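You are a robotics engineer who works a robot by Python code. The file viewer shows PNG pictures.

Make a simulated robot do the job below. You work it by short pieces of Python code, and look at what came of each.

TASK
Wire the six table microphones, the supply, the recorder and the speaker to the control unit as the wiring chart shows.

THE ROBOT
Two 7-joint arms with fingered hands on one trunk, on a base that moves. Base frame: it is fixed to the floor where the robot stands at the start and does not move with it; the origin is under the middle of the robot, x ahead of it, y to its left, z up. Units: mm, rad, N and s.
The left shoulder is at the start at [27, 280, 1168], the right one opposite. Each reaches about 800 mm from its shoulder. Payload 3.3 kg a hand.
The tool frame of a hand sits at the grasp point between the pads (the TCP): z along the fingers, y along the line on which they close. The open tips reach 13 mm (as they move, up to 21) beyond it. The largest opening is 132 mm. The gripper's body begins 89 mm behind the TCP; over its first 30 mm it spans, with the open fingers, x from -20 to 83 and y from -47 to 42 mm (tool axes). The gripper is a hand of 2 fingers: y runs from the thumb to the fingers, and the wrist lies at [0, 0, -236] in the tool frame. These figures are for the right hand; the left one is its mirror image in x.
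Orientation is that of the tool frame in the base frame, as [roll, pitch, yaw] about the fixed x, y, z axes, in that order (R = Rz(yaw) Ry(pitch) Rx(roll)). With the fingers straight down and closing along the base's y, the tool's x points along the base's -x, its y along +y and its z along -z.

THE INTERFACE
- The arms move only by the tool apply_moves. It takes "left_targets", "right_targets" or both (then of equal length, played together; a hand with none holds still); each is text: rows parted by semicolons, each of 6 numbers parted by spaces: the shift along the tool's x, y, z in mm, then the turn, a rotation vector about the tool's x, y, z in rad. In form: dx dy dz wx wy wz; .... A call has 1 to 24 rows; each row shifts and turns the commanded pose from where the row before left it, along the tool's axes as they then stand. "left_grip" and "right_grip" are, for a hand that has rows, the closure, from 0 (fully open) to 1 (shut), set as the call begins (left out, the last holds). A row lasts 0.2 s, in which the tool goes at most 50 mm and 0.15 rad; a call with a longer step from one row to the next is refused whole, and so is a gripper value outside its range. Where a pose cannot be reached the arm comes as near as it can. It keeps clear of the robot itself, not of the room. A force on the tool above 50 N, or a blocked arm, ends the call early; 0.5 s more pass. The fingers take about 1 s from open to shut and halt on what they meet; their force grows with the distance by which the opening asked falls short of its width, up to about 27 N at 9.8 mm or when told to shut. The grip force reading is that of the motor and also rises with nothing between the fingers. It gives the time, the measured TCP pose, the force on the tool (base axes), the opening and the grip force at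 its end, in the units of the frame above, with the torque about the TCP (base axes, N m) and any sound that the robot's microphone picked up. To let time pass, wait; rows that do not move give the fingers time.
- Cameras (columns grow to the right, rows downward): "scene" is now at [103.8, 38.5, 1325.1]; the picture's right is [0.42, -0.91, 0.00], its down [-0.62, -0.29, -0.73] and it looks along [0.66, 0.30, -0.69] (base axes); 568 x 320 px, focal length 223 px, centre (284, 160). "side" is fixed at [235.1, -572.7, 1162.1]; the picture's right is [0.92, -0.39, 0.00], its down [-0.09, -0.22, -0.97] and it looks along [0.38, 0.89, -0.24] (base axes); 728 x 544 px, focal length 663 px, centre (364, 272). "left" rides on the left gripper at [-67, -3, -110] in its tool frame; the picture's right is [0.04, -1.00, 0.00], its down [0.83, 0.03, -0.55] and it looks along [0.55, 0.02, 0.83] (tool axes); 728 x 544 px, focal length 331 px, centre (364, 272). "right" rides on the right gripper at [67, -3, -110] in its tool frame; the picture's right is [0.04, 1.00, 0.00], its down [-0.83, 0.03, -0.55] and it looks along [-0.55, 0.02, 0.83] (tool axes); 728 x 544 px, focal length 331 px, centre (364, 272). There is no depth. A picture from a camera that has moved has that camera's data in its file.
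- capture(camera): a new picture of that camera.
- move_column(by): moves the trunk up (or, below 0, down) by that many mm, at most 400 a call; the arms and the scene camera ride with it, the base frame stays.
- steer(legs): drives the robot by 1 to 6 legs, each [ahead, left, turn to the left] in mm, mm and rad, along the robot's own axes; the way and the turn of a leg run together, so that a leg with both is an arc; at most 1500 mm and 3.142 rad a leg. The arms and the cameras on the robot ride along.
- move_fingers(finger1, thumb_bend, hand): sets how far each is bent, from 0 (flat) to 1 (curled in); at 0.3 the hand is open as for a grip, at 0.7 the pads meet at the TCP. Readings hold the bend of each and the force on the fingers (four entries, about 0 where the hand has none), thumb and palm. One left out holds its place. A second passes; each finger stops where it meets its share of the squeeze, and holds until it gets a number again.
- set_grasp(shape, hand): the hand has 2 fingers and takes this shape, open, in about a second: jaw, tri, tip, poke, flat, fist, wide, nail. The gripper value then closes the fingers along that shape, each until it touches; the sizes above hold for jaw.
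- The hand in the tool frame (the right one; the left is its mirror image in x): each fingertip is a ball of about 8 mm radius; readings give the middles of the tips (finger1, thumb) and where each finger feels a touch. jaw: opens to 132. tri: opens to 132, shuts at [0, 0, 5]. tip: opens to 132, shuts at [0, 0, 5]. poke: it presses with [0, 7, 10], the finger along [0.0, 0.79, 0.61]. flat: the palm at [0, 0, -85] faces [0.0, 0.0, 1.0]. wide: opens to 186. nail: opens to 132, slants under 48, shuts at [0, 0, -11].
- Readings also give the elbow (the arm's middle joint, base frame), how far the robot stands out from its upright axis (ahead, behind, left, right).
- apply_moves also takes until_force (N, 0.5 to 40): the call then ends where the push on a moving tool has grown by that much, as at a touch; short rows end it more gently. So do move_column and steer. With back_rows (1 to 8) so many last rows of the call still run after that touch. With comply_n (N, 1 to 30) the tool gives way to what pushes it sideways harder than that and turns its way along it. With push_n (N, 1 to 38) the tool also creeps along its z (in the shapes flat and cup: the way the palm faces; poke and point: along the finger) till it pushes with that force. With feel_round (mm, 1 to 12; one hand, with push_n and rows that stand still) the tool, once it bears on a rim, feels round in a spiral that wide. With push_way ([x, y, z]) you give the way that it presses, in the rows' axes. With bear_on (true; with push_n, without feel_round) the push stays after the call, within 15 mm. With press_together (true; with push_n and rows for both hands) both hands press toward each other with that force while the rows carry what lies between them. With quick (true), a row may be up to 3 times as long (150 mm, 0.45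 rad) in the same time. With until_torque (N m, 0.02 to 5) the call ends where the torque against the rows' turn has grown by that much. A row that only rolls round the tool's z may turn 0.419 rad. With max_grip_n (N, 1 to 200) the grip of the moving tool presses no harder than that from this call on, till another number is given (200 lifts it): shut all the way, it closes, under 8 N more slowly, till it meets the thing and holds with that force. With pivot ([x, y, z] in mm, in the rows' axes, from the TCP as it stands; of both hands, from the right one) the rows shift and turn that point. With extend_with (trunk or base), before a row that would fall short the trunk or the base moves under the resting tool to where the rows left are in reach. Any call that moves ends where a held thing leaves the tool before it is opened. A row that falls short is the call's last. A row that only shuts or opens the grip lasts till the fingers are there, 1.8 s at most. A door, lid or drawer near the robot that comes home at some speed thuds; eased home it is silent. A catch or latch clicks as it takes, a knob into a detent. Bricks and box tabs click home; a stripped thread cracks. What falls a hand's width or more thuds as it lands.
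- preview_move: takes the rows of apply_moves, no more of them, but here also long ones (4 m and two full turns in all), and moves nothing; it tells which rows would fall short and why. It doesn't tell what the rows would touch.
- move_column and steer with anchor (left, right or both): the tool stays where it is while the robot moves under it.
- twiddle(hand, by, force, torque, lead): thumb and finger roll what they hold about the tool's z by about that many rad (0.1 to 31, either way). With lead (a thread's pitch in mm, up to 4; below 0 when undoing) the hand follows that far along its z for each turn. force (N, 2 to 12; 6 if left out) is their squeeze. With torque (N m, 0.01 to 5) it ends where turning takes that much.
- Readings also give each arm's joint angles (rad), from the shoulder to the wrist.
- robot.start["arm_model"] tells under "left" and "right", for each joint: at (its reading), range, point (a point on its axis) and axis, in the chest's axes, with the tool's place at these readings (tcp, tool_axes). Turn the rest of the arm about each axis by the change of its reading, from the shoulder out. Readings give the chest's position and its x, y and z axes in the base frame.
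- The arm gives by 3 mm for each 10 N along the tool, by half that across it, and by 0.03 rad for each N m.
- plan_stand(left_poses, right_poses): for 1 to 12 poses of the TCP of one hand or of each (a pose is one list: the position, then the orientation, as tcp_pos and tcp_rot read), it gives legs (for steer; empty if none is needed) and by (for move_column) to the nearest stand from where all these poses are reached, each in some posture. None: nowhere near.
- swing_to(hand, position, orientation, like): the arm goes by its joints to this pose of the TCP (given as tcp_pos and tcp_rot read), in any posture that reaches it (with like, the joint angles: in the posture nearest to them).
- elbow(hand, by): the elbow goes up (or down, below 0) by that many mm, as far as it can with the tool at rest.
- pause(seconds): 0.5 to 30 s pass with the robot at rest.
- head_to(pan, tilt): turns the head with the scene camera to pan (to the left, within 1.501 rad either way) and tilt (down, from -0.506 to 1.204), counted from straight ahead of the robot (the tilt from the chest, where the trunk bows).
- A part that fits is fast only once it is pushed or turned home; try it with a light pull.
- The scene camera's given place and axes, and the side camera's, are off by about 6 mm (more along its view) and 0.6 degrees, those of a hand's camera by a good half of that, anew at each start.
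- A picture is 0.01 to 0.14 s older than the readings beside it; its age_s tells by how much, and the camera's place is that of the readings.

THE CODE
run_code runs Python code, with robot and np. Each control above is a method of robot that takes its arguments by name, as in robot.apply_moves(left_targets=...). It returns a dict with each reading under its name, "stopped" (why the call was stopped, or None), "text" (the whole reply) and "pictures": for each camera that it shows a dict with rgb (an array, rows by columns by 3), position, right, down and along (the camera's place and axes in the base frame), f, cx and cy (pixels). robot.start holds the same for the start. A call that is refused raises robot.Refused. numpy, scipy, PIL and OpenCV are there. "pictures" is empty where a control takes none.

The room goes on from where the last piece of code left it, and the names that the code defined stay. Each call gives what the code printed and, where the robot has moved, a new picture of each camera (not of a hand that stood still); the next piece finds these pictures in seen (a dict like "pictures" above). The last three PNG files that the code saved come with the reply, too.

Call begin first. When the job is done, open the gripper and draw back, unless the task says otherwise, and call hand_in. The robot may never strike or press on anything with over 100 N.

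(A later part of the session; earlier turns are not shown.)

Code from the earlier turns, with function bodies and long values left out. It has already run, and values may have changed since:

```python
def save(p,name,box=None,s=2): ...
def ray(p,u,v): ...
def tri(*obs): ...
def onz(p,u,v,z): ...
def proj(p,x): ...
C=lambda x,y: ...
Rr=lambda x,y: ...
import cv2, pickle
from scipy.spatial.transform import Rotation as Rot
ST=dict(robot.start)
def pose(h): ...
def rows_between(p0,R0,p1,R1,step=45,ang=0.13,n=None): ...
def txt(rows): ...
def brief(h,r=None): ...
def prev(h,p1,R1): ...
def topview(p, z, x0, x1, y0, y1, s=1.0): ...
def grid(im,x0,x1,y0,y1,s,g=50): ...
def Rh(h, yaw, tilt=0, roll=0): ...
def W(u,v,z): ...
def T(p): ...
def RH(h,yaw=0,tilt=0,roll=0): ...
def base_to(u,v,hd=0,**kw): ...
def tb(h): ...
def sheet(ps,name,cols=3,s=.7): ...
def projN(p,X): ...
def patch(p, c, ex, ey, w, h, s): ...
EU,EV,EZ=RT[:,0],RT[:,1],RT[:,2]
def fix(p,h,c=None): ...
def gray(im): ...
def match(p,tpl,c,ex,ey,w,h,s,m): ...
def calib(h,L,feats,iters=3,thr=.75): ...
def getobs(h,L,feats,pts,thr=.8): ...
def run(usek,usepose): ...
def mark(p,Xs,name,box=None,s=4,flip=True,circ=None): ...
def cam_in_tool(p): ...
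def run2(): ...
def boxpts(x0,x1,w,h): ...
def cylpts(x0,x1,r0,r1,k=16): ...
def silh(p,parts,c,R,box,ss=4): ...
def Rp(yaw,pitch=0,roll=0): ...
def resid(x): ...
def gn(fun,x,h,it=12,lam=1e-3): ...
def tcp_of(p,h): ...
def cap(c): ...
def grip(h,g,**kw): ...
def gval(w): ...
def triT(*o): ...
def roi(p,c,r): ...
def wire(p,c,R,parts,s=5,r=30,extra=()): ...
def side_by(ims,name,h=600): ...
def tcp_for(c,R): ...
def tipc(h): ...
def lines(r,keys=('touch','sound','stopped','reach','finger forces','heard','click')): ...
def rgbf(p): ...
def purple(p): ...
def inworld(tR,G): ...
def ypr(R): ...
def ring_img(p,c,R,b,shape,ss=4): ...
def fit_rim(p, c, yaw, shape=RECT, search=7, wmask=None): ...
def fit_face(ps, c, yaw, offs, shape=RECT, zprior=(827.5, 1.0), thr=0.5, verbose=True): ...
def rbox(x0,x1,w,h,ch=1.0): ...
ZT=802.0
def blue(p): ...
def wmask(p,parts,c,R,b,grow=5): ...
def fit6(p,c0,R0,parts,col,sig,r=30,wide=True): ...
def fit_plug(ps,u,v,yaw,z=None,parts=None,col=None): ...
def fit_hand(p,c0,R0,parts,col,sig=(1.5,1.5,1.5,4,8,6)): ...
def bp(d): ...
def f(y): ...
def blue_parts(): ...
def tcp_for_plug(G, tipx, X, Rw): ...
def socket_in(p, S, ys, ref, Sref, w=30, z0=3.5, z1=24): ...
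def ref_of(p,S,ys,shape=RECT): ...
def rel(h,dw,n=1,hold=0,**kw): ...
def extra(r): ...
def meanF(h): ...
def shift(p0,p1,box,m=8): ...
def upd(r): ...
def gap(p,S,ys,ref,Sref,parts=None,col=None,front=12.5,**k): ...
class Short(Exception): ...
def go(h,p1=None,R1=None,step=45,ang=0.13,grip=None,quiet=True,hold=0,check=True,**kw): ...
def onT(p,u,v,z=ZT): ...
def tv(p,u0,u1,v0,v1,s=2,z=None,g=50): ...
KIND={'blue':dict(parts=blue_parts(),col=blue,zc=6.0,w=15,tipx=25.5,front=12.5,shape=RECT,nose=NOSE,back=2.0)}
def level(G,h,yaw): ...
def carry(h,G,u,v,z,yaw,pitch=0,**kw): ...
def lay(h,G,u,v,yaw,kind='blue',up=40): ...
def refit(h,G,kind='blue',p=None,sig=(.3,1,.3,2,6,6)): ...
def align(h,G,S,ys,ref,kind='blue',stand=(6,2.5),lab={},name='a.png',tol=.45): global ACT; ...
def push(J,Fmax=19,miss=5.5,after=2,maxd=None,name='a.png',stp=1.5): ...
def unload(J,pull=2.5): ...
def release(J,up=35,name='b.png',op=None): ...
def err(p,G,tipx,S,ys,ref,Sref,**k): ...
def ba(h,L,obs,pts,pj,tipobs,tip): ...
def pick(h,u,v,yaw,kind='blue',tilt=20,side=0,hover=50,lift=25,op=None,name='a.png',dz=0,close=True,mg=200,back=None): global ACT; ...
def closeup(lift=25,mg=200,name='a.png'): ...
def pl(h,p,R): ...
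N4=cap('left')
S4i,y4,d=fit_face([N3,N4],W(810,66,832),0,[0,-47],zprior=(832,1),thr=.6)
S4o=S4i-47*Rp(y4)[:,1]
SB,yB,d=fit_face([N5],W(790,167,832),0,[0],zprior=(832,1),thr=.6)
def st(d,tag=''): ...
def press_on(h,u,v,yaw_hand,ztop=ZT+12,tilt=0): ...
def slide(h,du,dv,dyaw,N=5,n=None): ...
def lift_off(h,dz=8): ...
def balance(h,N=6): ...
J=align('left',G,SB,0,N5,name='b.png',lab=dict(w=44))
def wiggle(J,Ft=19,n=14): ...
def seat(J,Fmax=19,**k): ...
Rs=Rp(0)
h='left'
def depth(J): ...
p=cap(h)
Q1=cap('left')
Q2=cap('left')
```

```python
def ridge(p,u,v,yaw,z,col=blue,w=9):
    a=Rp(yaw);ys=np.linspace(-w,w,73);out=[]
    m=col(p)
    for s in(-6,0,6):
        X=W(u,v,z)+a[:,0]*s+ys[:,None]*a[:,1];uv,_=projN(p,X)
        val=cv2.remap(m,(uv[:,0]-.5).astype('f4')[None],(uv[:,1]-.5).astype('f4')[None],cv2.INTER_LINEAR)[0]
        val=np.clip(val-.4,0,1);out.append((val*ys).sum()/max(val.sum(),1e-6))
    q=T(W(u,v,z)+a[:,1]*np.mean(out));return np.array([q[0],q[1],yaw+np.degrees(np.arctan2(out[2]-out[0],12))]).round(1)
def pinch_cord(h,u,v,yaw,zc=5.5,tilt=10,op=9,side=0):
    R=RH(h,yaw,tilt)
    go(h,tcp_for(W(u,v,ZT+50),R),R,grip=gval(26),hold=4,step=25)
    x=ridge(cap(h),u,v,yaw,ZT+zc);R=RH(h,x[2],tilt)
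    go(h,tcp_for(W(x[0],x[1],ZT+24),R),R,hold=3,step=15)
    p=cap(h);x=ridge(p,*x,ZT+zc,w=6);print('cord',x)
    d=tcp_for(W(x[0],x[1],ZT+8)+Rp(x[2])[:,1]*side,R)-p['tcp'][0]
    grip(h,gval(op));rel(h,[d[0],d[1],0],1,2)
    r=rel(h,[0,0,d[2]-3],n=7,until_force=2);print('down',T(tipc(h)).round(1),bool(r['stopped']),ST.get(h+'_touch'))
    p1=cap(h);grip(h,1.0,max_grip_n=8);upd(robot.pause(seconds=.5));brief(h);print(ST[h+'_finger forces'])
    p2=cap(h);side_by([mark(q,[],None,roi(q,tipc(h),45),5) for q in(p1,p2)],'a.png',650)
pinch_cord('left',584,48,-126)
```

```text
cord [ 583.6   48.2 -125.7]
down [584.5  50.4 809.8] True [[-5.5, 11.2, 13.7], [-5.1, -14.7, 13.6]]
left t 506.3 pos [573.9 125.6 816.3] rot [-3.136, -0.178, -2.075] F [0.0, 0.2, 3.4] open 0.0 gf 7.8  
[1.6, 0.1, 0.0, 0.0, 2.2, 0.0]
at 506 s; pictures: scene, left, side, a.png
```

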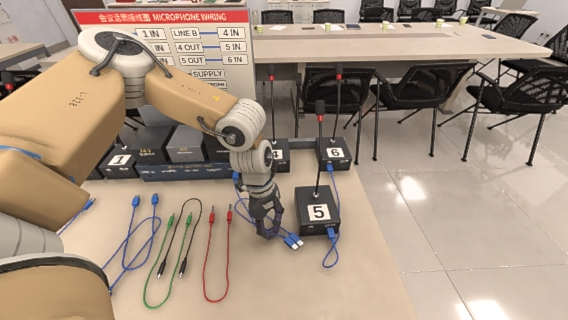

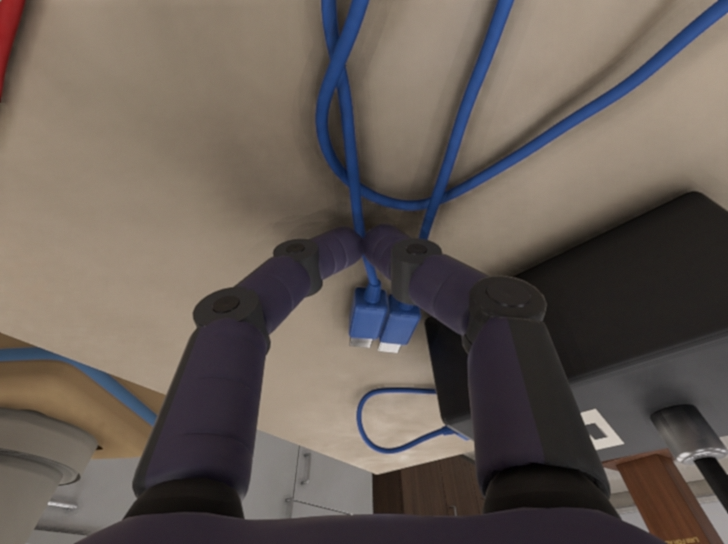

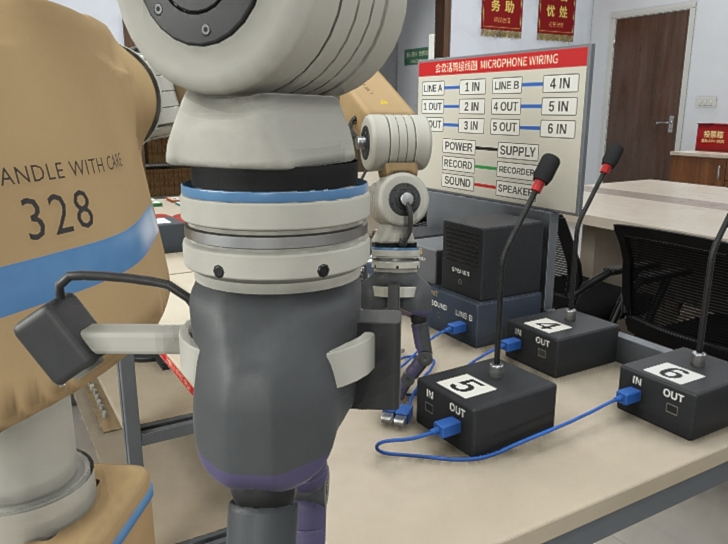

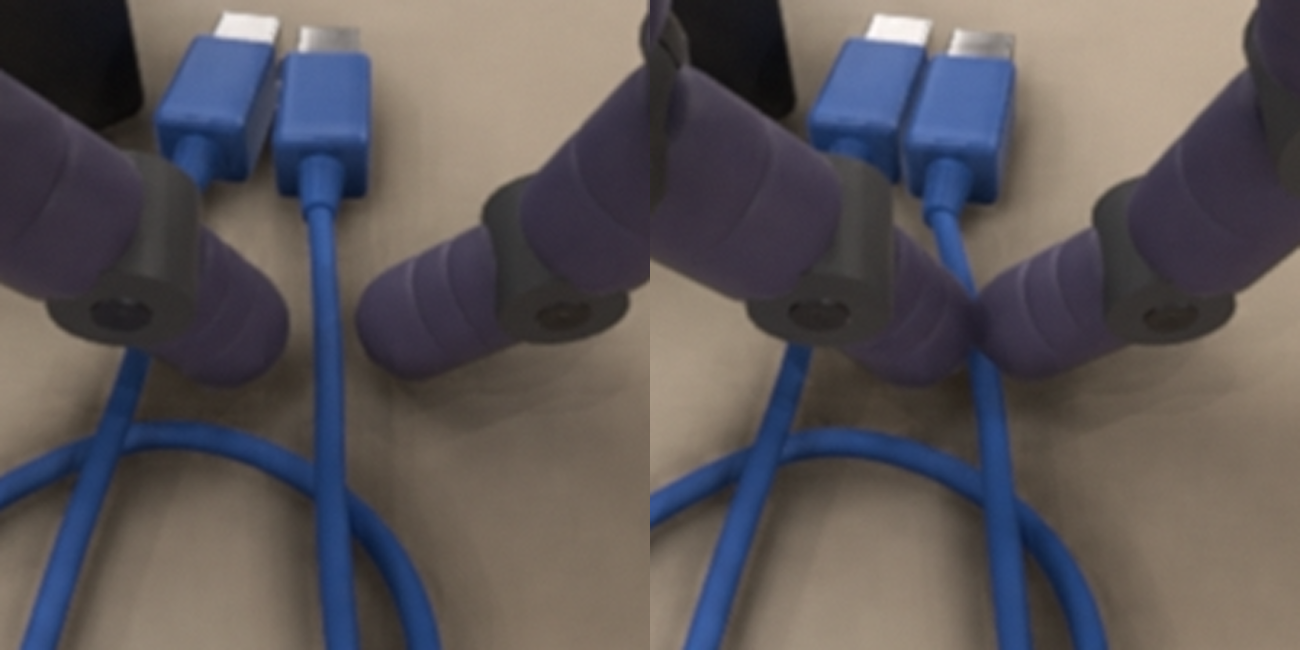

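```python
p0,R0=pose('left');R1=Rot.from_euler('z',-25,degrees=True).as_matrix()@R0
rows=rows_between(p0,R0,p0+W(-55,8,0),R1,step=4,ang=.06)
r=upd(robot.apply_moves(left_targets=txt(rows),push_n=2,push_way=(R0.T@np.array([0,0,-1.])).round(3).tolist()));print(r['stopped'],T(tipc('left')).round(1),T(meanF('left')).round(1))
p=cap('left');side_by([mark(p,[],None,roi(p,tipc('left'),70),4)],'a.png',750)
```

```text
None [529.6  59.5 811. ] [ 0.9 -0.8  1.4]
at 510 s; pictures: scene, left, side, a.png
```

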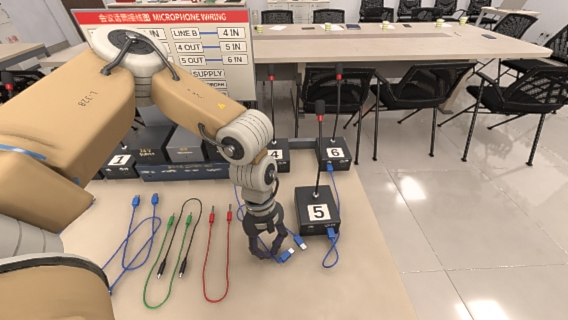

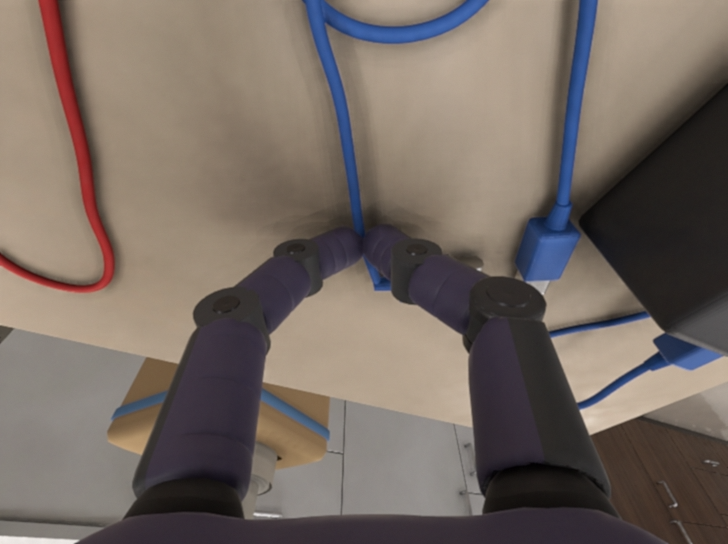

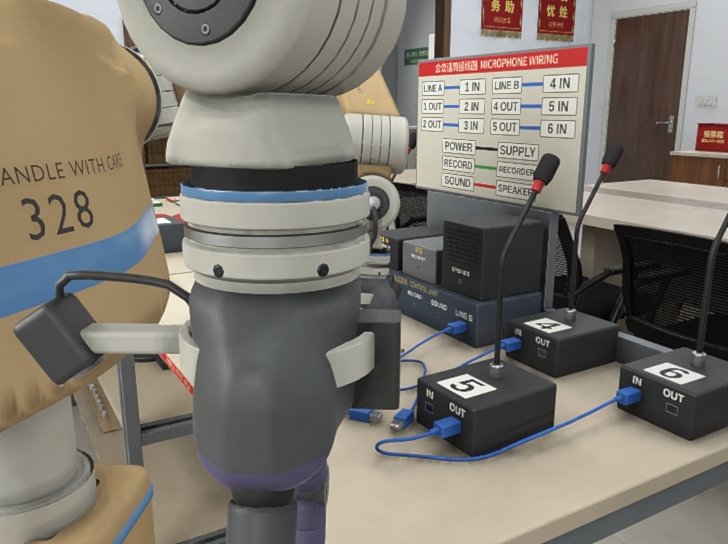

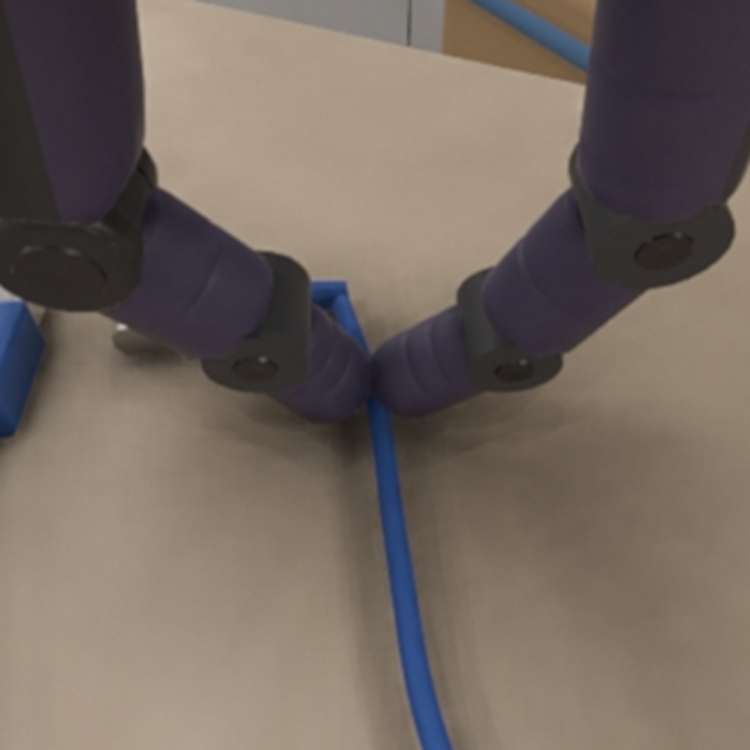

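```python
grip('left',gval(8));rel('left',[0,0,45],4,1)
def pinch_cord(h,u,v,yaw,zc=5.5,tilt=10,op=9,side=0,hy=None):
    R=RH(h,yaw if hy is None else hy,tilt)
    go(h,tcp_for(W(u,v,ZT+65),R),R,grip=gval(18),hold=4,step=25)
    x=ridge(cap(h),u,v,yaw,ZT+zc,w=6);print(x)
    go(h,tcp_for(W(x[0],x[1],ZT+24),R),R,hold=3,step=15,grip=gval(op+3))
    p=cap(h);x=ridge(p,*x,ZT+zc,w=5);print('cord',x)
    d=tcp_for(W(x[0],x[1],ZT+8)+Rp(x[2])[:,1]*side,R)-p['tcp'][0]
    grip(h,gval(op));rel(h,[d[0],d[1],0],1,2)
    r=rel(h,[0,0,d[2]-3],n=7,until_force=2);print('down',T(tipc(h)).round(1),bool(r['stopped']),ST.get(h+'_touch'))
    p1=cap(h);grip(h,1.0,max_grip_n=8);upd(robot.pause(seconds=.5));brief(h);print(ST[h+'_finger forces'])
    p2=cap(h);side_by([mark(q,[],None,roi(q,tipc(h),45),5) for q in(p1,p2)],'a.png',650)
pinch_cord('left',595,24,-136,hy=-108,tilt=12)
```

```text
[ 598.2   20.7 -135.3]
cord [ 600.    18.9 -135.4]
down [600.7  21.1 810.4] True [None, [-4.8, -14.7, 14.2]]
left t 520.5 pos [592.1  97.8 816.8] rot [-3.141, -0.209, -1.755] F [0.3, -0.7, 2.8] open 0.2 gf 7.8  
[2.4, 0.0, 0.0, 0.1, 0.4, 0.0]
at 521 s; pictures: scene, left, side, a.png
```

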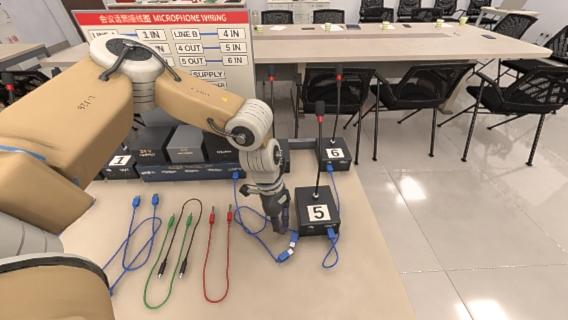

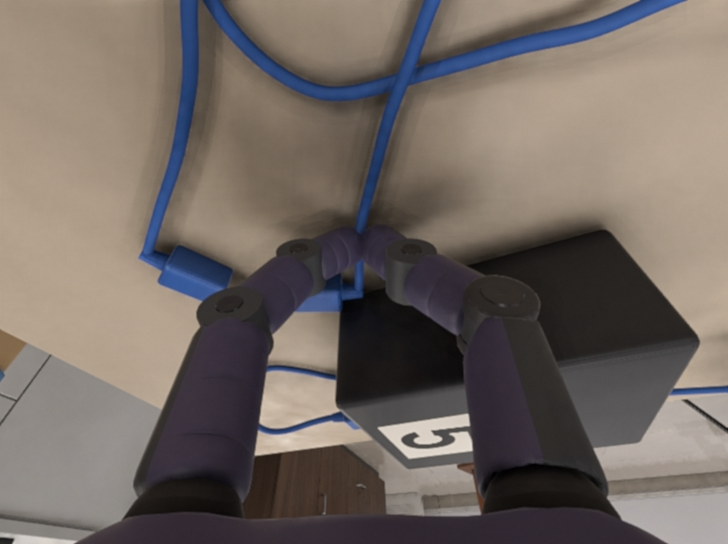

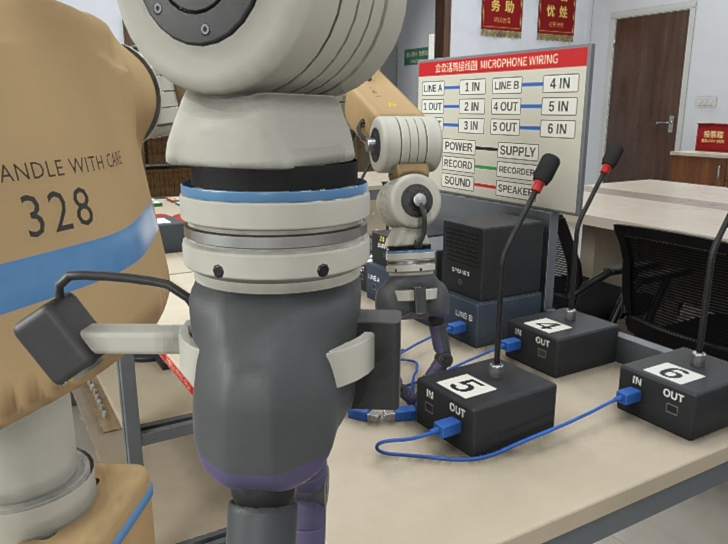

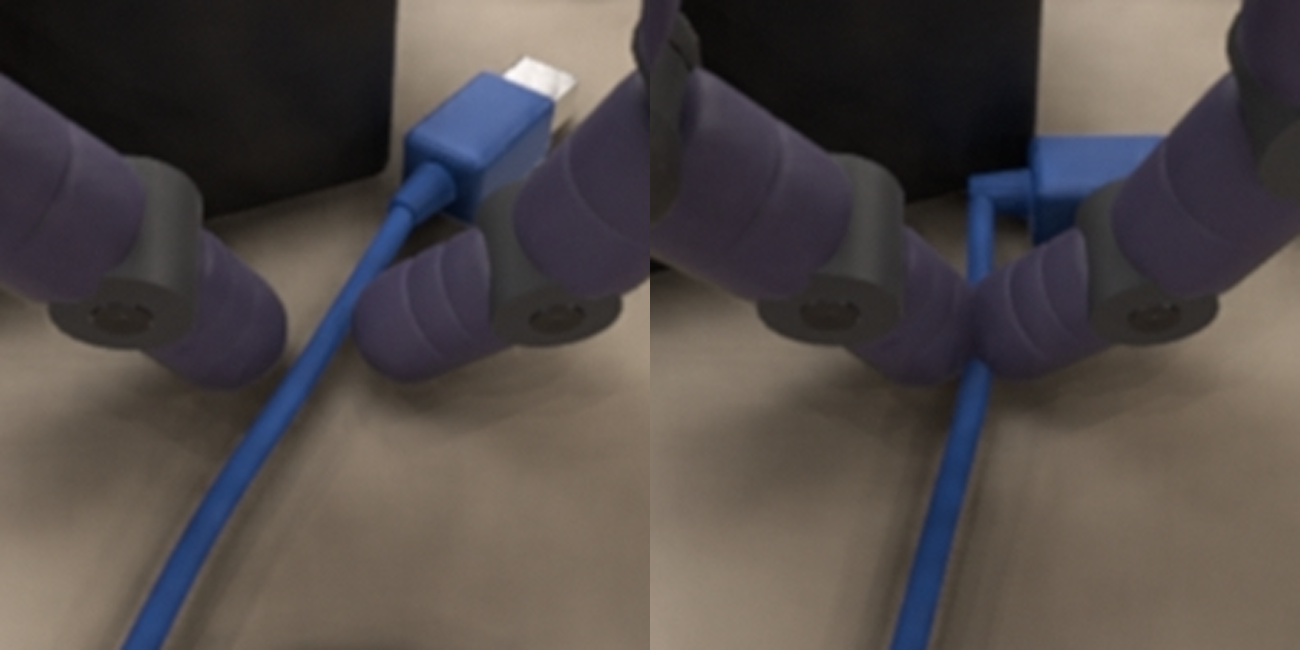

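```python
p0,R0=pose('left');R1=R0
rows=rows_between(p0,R0,p0+W(2,50,0),R1,step=4,ang=.06)
r=upd(robot.apply_moves(left_targets=txt(rows),push_n=2,push_way=(R0.T@np.array([0,0,-1.])).round(3).tolist()));print(r['stopped'],T(tipc('left')).round(1),T(meanF('left')).round(1))
grip('left',gval(10));rel('left',[0,0,55],5,1)
go('left',W(590,60,880),RH('left',-100,5),hold=3,grip=gval(80));Q2=cap('left')
side_by([tv(Q2,480,700,-60,160,4,808,25)],'a.png',880)
```

```text
None [603.   71.2 811.9] [ 0.6 -1.3  1.7]
at 527 s; pictures: scene, left, side, a.png
```

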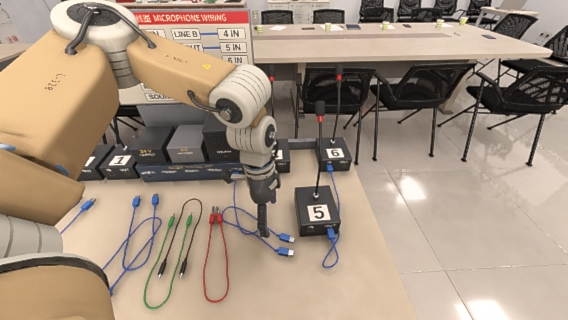

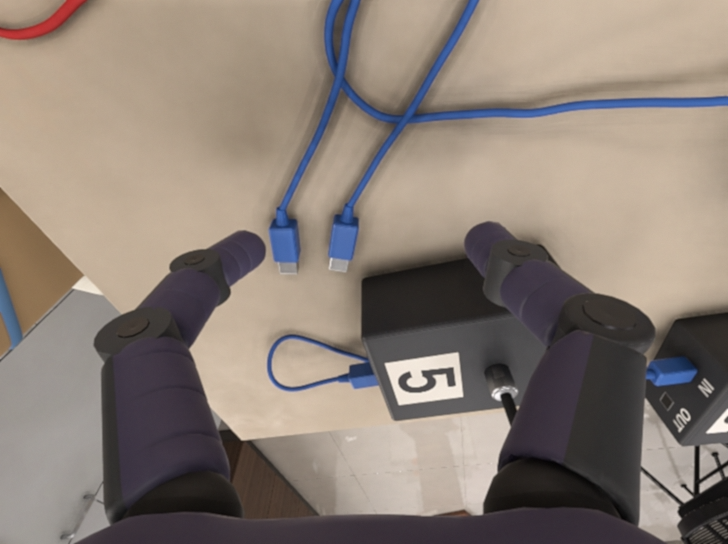

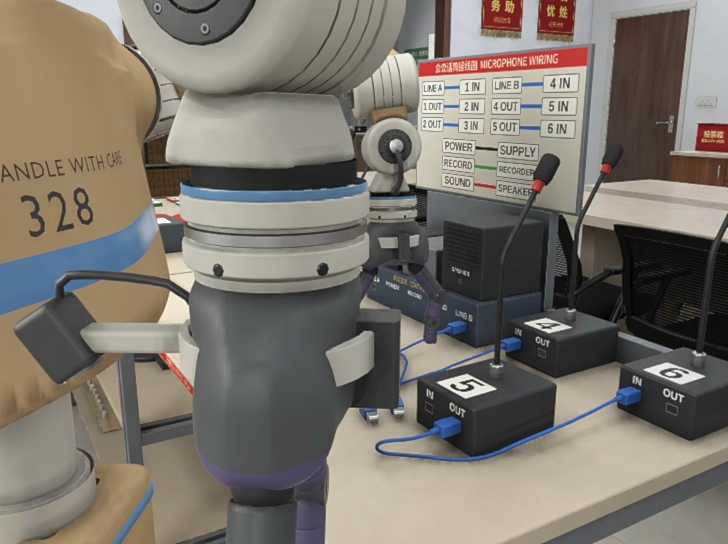

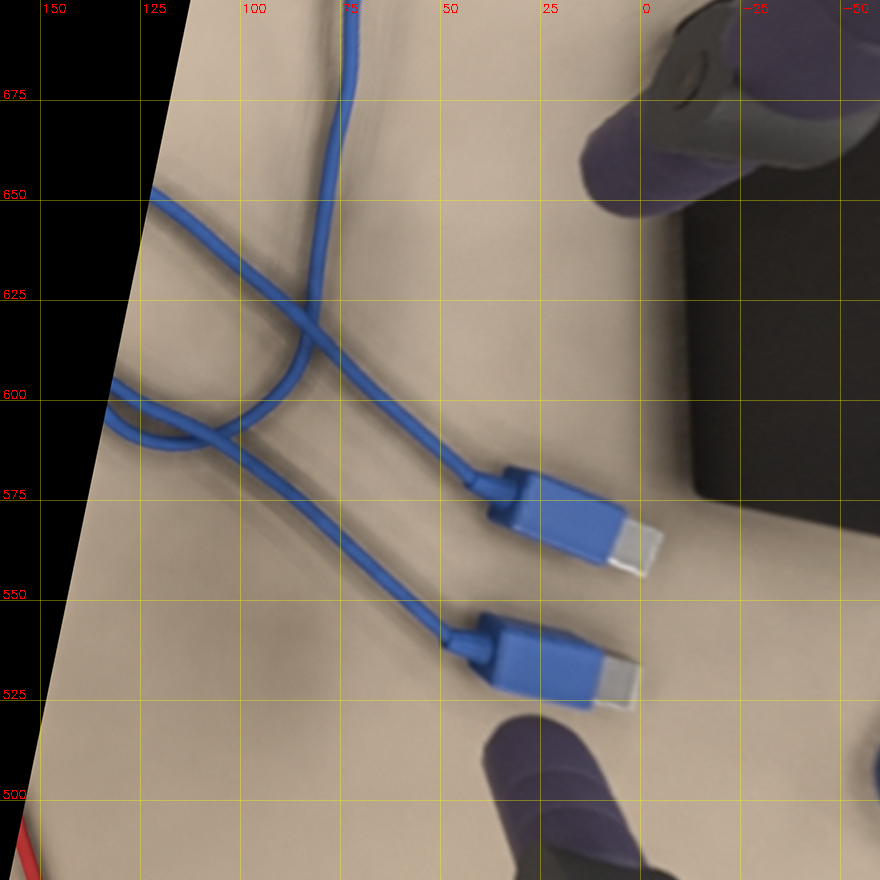

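```python
xd,e=fit_plug([Q2],571,22,-110);xc,e2=fit_plug([Q2],535,27,-100);print(xd,e,xc,e2)
def nudge(h,u,v,hy,du,dv,z=9.0,tilt=0,dyaw=0):
    R=RH(h,hy,tilt)
    go(h,tcp_for(W(u,v,ZT+70),R),R,grip=.97,hold=5,step=25)
    go(h,tcp_for(W(u,v,ZT+26),R),R,hold=3,step=15);go(h,tcp_for(W(u,v,ZT+24),R),R,hold=2)
    r=go(h,tcp_for(W(u,v,ZT+z),R),R,step=2.5,until_force=2);print('down',T(tipc(h)).round(1),bool(r['stopped']),ST.get(h+'_touch'))
    if tipc(h)[2]>ZT+z+3.5: raise Short('landed on something')
    if r['stopped']: rel(h,[0,0,1],1,1)
    p0,R0=pose(h)
    r=go(h,p0+W(du,dv,0),Rot.from_euler('z',dyaw,degrees=True).as_matrix()@R0,step=4,ang=.08,until_force=5);print(T(tipc(h)).round(1),r['stopped'])
    rel(h,[0,0,50],5,2)
m=(xd+xc)/2
nudge('left',m[0],m[1],-14,-36,4)
go('left',W(585,50,875),RH('left',-105,10),hold=3,grip=gval(60));Q2=cap('left')
side_by([tv(Q2,460,680,-60,160,4,808,25)],'a.png',880)
```

```text
[ 571.36   21.16 -112.    808.  ] 0.049 [ 534.81   26.35 -104.8   808.  ] 0.065
down [554.2  23.5 812.5] False None
[518.6  27.2 813.3] None
at 542 s; pictures: scene, left, side, a.png
```

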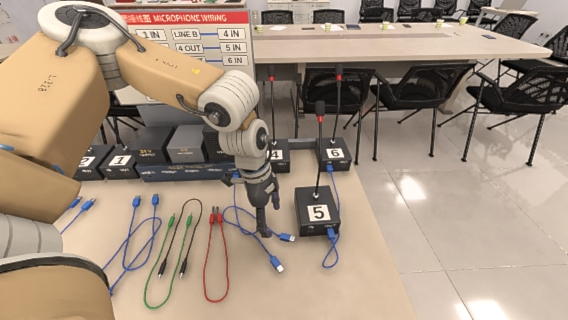

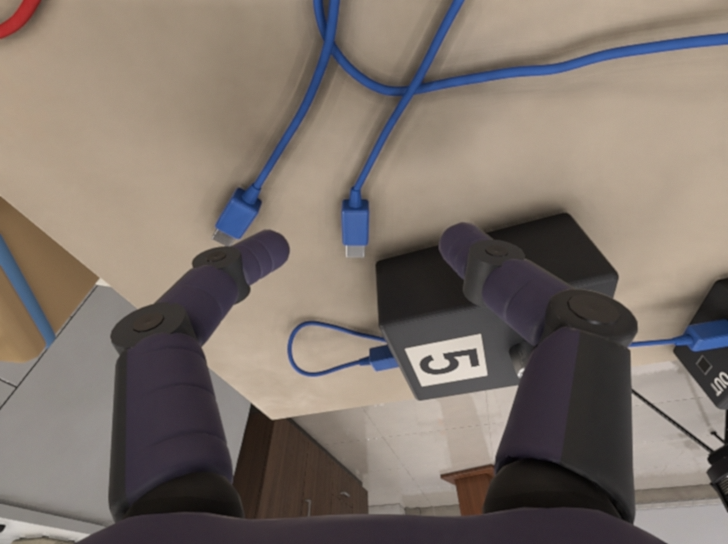

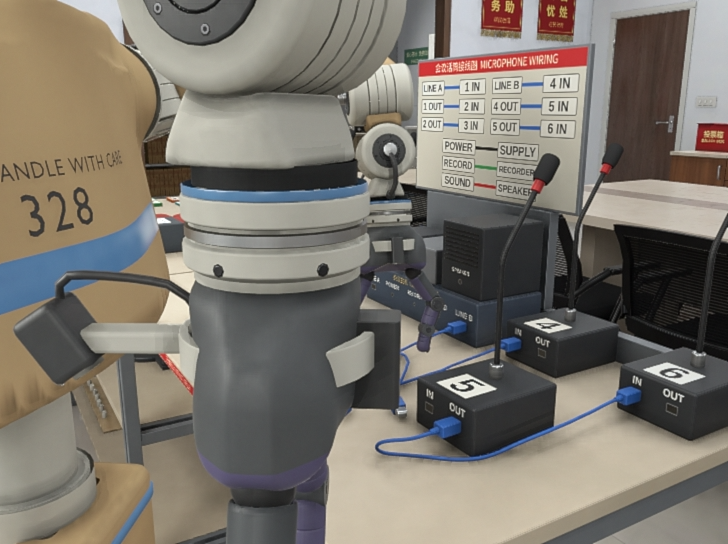

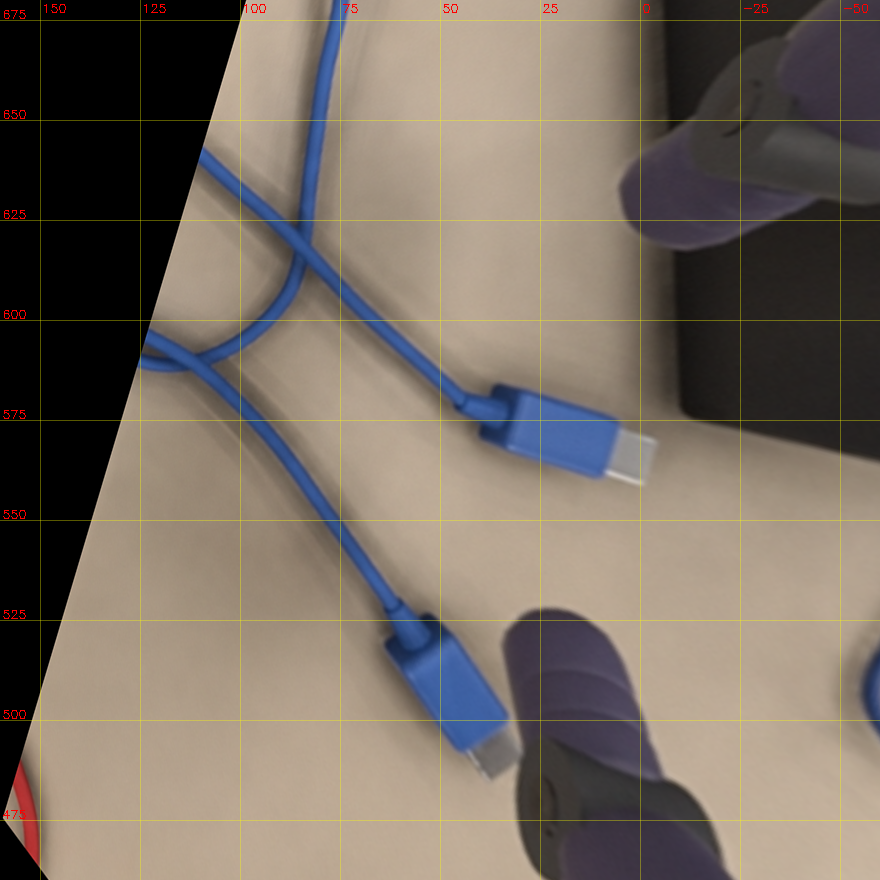

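```python
G=pick('left',572,23,-106,lift=32)
carry('left',G,600,55,846,-70,step=12,ang=.1)
carry('left',G,660,55,846,-20,step=12,ang=.1)
carry('left',G,745,35,838,0,step=12,ang=.1,hold=2)
G,p=refit('left',G,sig=(0,1.5,0,0,0,6));print(G[2:])
J=align('left',G,S4o,y4,N4,name='b.png',tol=.35)
```

```text
fit1 [ 571.65   21.72 -107.5   808.  ] 0.037
fit2 [ 571.42   22.17 -107.4   808.  ] 0.03
down: tip z 811.1 True [[-4.5, 20.1, 14.8], [-5.4, -24.4, 13.6]]
fit3 [ 571.63   20.7  -107.4   808.03] 0.033 tips-plug [-1.8 -1.   2.5]
held [ 0.9 -0.2  8. ] (array([0. , 0. , 0. , 0. , 0. , 0.3]), 0.054) ypr [-107.   -0.   -0.] open 11.5 gf 12.3
(array([ 0. , -0.1,  0. ,  0. ,  0. , -0.6]), 0.075)
align [-6.8  1.4  0.8] 0.97
align [-6.3 -0.5  0.6] 0.98
align [-6.3 -0.6  0.7] 0.98
align [-4.7 -0.6 -0.2] 0.97
align [-4.7 -0.6 -0.2] 0.97
align [-3.3  0.2 -0.3] 0.96
at 561 s; pictures: scene, left, side, a.png, b.png
```

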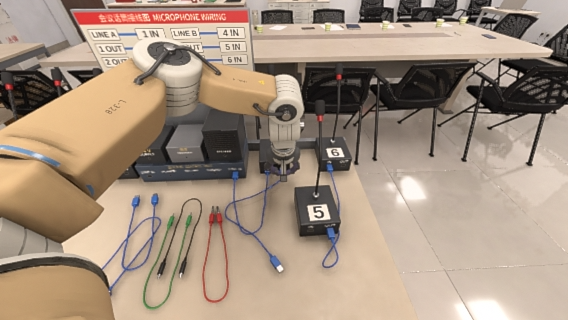

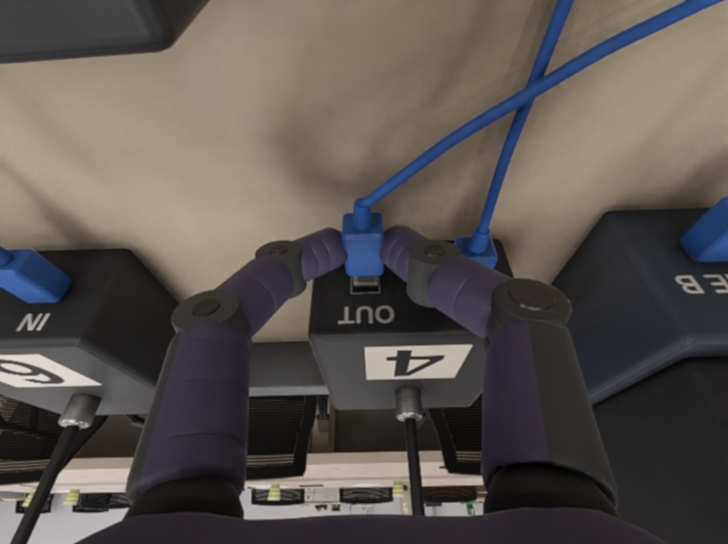

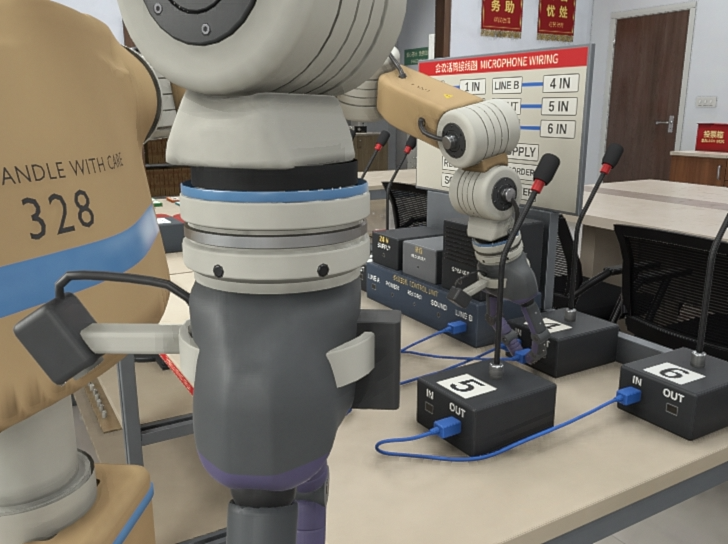

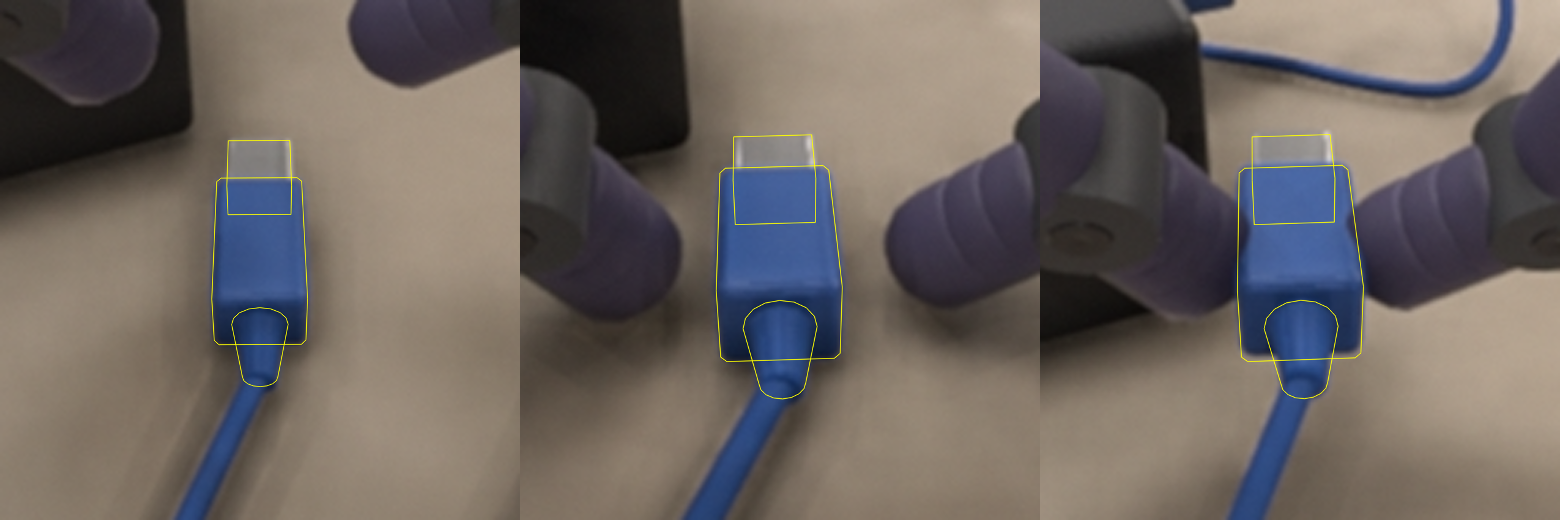

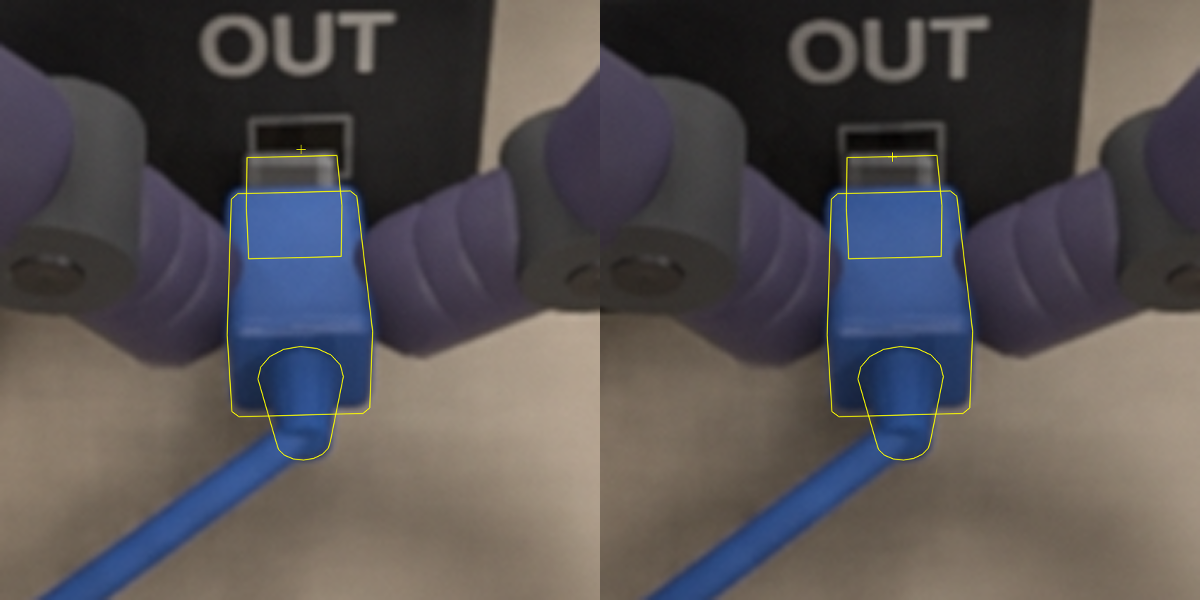

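```python
def search(J,pat=None):
    h=J['h'];Rs=Rp(J['ys']);cur=np.zeros(2);log=[]
    pat=pat or [(-.8,0),(-1.6,0),(0,0),(.8,0),(1.6,0),(0,0),(0,.9),(0,1.8),(0,0),(0,-.9),(0,-1.8),(-1.2,-1.2),(-2.4,0),(-1.2,1.2),(1.2,1.2),(2.4,0),(1.2,-1.2),(0,0)]
    for q in pat:
        F=Rs.T@meanF(h);d=np.array(q)-cur;cur=np.array(q,float)
        rel(h,Rs@np.r_[np.clip((6.5+F[0])*.2,-.6,.5),d],1,3);F=Rs.T@meanF(h);log.append((q,F.round(0).astype(int).tolist()))
        if -F[0]<3.2:
            rel(h,Rs@np.r_[1.2,0,0],1,3);F=Rs.T@meanF(h)
            if -F[0]<4.8: print('search ok',log);return True
    print('search failed',log);return False
def seat(J,Fmax=19,**k):
    snap,why=push(J,Fmax=Fmax,**k)
    if why=='miss' and search(J): snap,why=push(J,Fmax=Fmax,**k)
    if not snap and why=='force':
        snap=wiggle(J,Fmax)
        if snap:
            for i in range(3):
                if -(Rp(J['ys']).T@meanF(J['h']))[0]<12: rel(J['h'],Rp(J['ys'])[:,0],1,3)
    if snap: unload(J);release(J)
    return snap,why
print(seat(J))
```

```text
-1.7:[0, 0, 0] -0.8:[0, 0, 0] 2.3:[0, 0, 0] 2.4:[-1, 0, 0] 3.5:[-1, 1, 0] 3.8:[-2, 2, 0] 5.6:[-3, 1, 0] 5.2:[-5, 2, 0] 6.4:[-8, 2, 0] 6.8:[-9, 2, 0] 8.5:[-7, 2, 0] 8.8:[-12, 3, -1] 8.9:[-13, 3, -1] 9.3:[-17, 2, -1] 9.3:[-18, 2, -1] 9.5:[-18, 1, 0] 9.7:[-21, 1, -1]
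end: force snap False
   HEARD snap t 584.9
wiggle [[-19, 0, 0], [-18, 1, -1], [-18, -1, -1], [-18, 1, -1], [-19, 1, -1], [-20, -1, -1], [-19, -1, 0], [-19, -1, -1], [-12, 0, 0]]
unload [[-12, 0, 0], [-2, -1, -2], [0, -3, 0], [2, -1, 0]]
gap (np.float64(-0.6), array([ 0.6,  0.1,  0. ,  0. ,  0. , -0.3]), 0.98, 0.079)
(True, 'force')
at 590 s; pictures: scene, left, side, a.png, b.png
```

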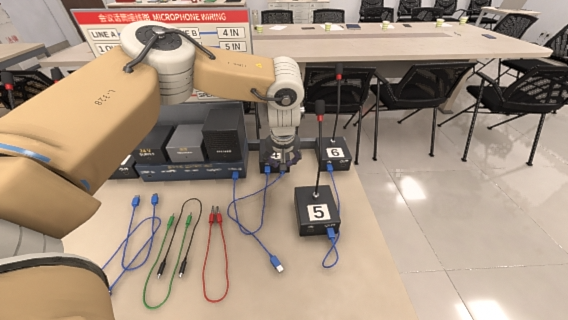

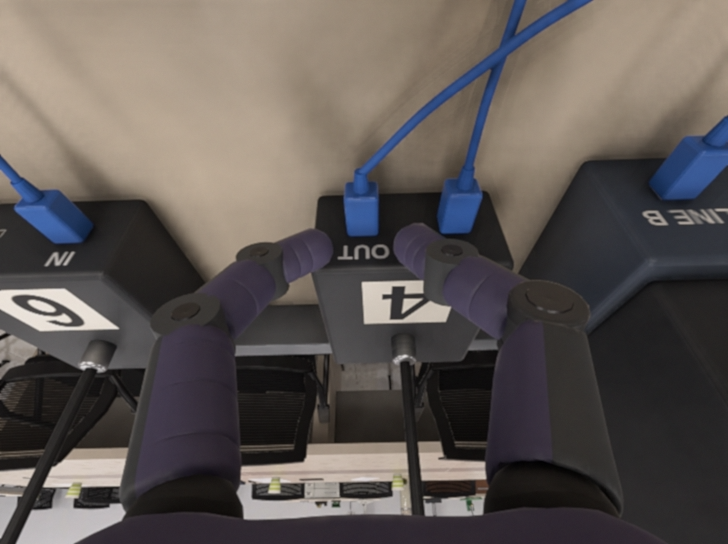

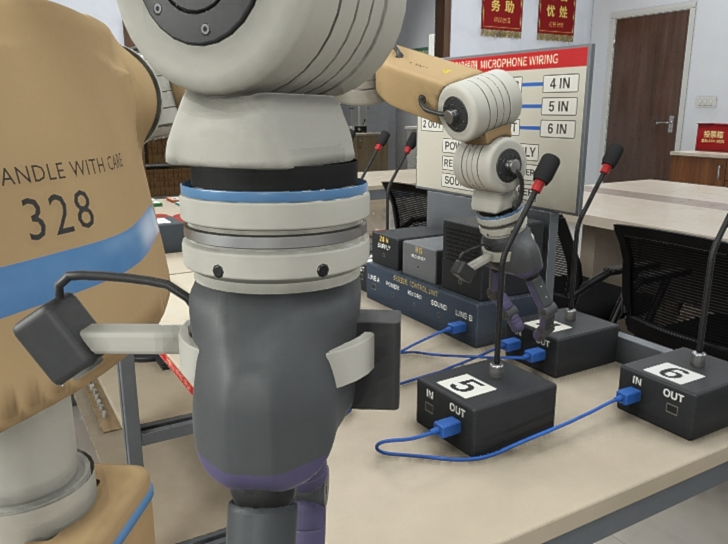

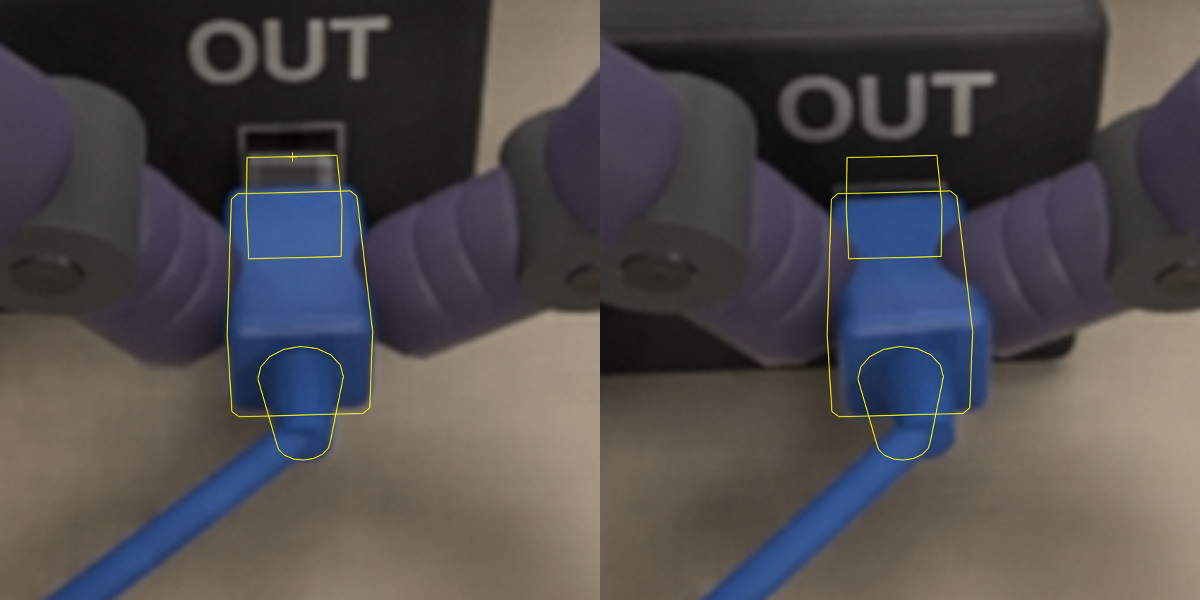

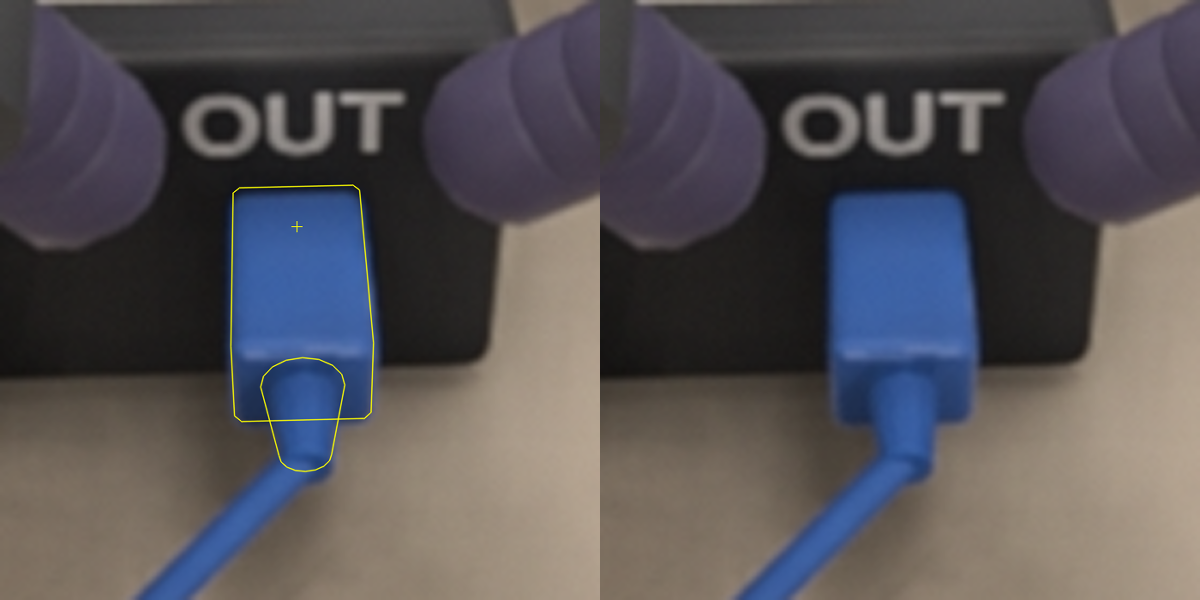

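```python
go('left',W(760,45,905),RH('left',0,30,-6),hold=1)
cg=S4i+Rp(y4)@np.array([61,-23.5,1]);Rg=RH('left',y4,35,-10)
go('left',tcp_for(cg,Rg)-Rg[:,2]*85,Rg,step=20,grip=gval(114),hold=5)
go('left',tcp_for(cg,Rg)-Rg[:,2]*80,Rg,hold=1)
r=go('left',tcp_for(cg,Rg),Rg,step=6,until_force=3.5);print(r['stopped'],ST.get('left_touch'));tb('left')
assert not r['stopped']
grip('left',1.0,max_grip_n=15);upd(robot.pause(seconds=.8));brief('left');print(ST['left_finger forces'],ST.get('left_touch'))
p0,R0=pose('left');c0=tipc('left')
go('left',p0+W(-12,0,0),R0,step=4)
R1=Rot.from_euler('z',-8,degrees=True).as_matrix()@R0
r=go('left',tcp_for(W(823,-13,c0[2]),R1),R1,step=4,hold=3);tb('left')
grip('left',gval(118));upd(robot.pause(seconds=.5))
p0,R0=pose('left');go('left',p0-R0[:,2]*85,R0,step=12,check=False)
go('left',W(720,50,900),RH('left',-10,25),hold=3);p=cap('left')
side_by([patch(p,W(766,-3,835),-Rp(-8)[:,1],-EZ,130,80,6),tv(p,640,900,-150,200,2.5,858,25)],'a.png',600)
```

```text
None None
left T [861.   43.3 838.4] F [-0.7  1.2  0. ] J [1.691, 0.661, -2.082, 1.414, -0.843, -0.431, 1.391]
left t 599.2 pos [850.1 152.2 838.9] rot [2.928, -0.599, 0.257] F [0.8, -2.3, -0.5] open 96.6 gf 14.7  
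[15.7, 0.1, 0.0, 0.1, 12.7, 0.1] [[0.8, 51.2, 4.0], [-0.8, -51.5, 5.8]]
left T [817.6  -6.3 837.9] F [3.7 7.4 0.9] J [1.689, 0.574, -2.063, 1.496, -0.873, -0.469, 1.408]
at 610 s; pictures: scene, left, side, a.png
```

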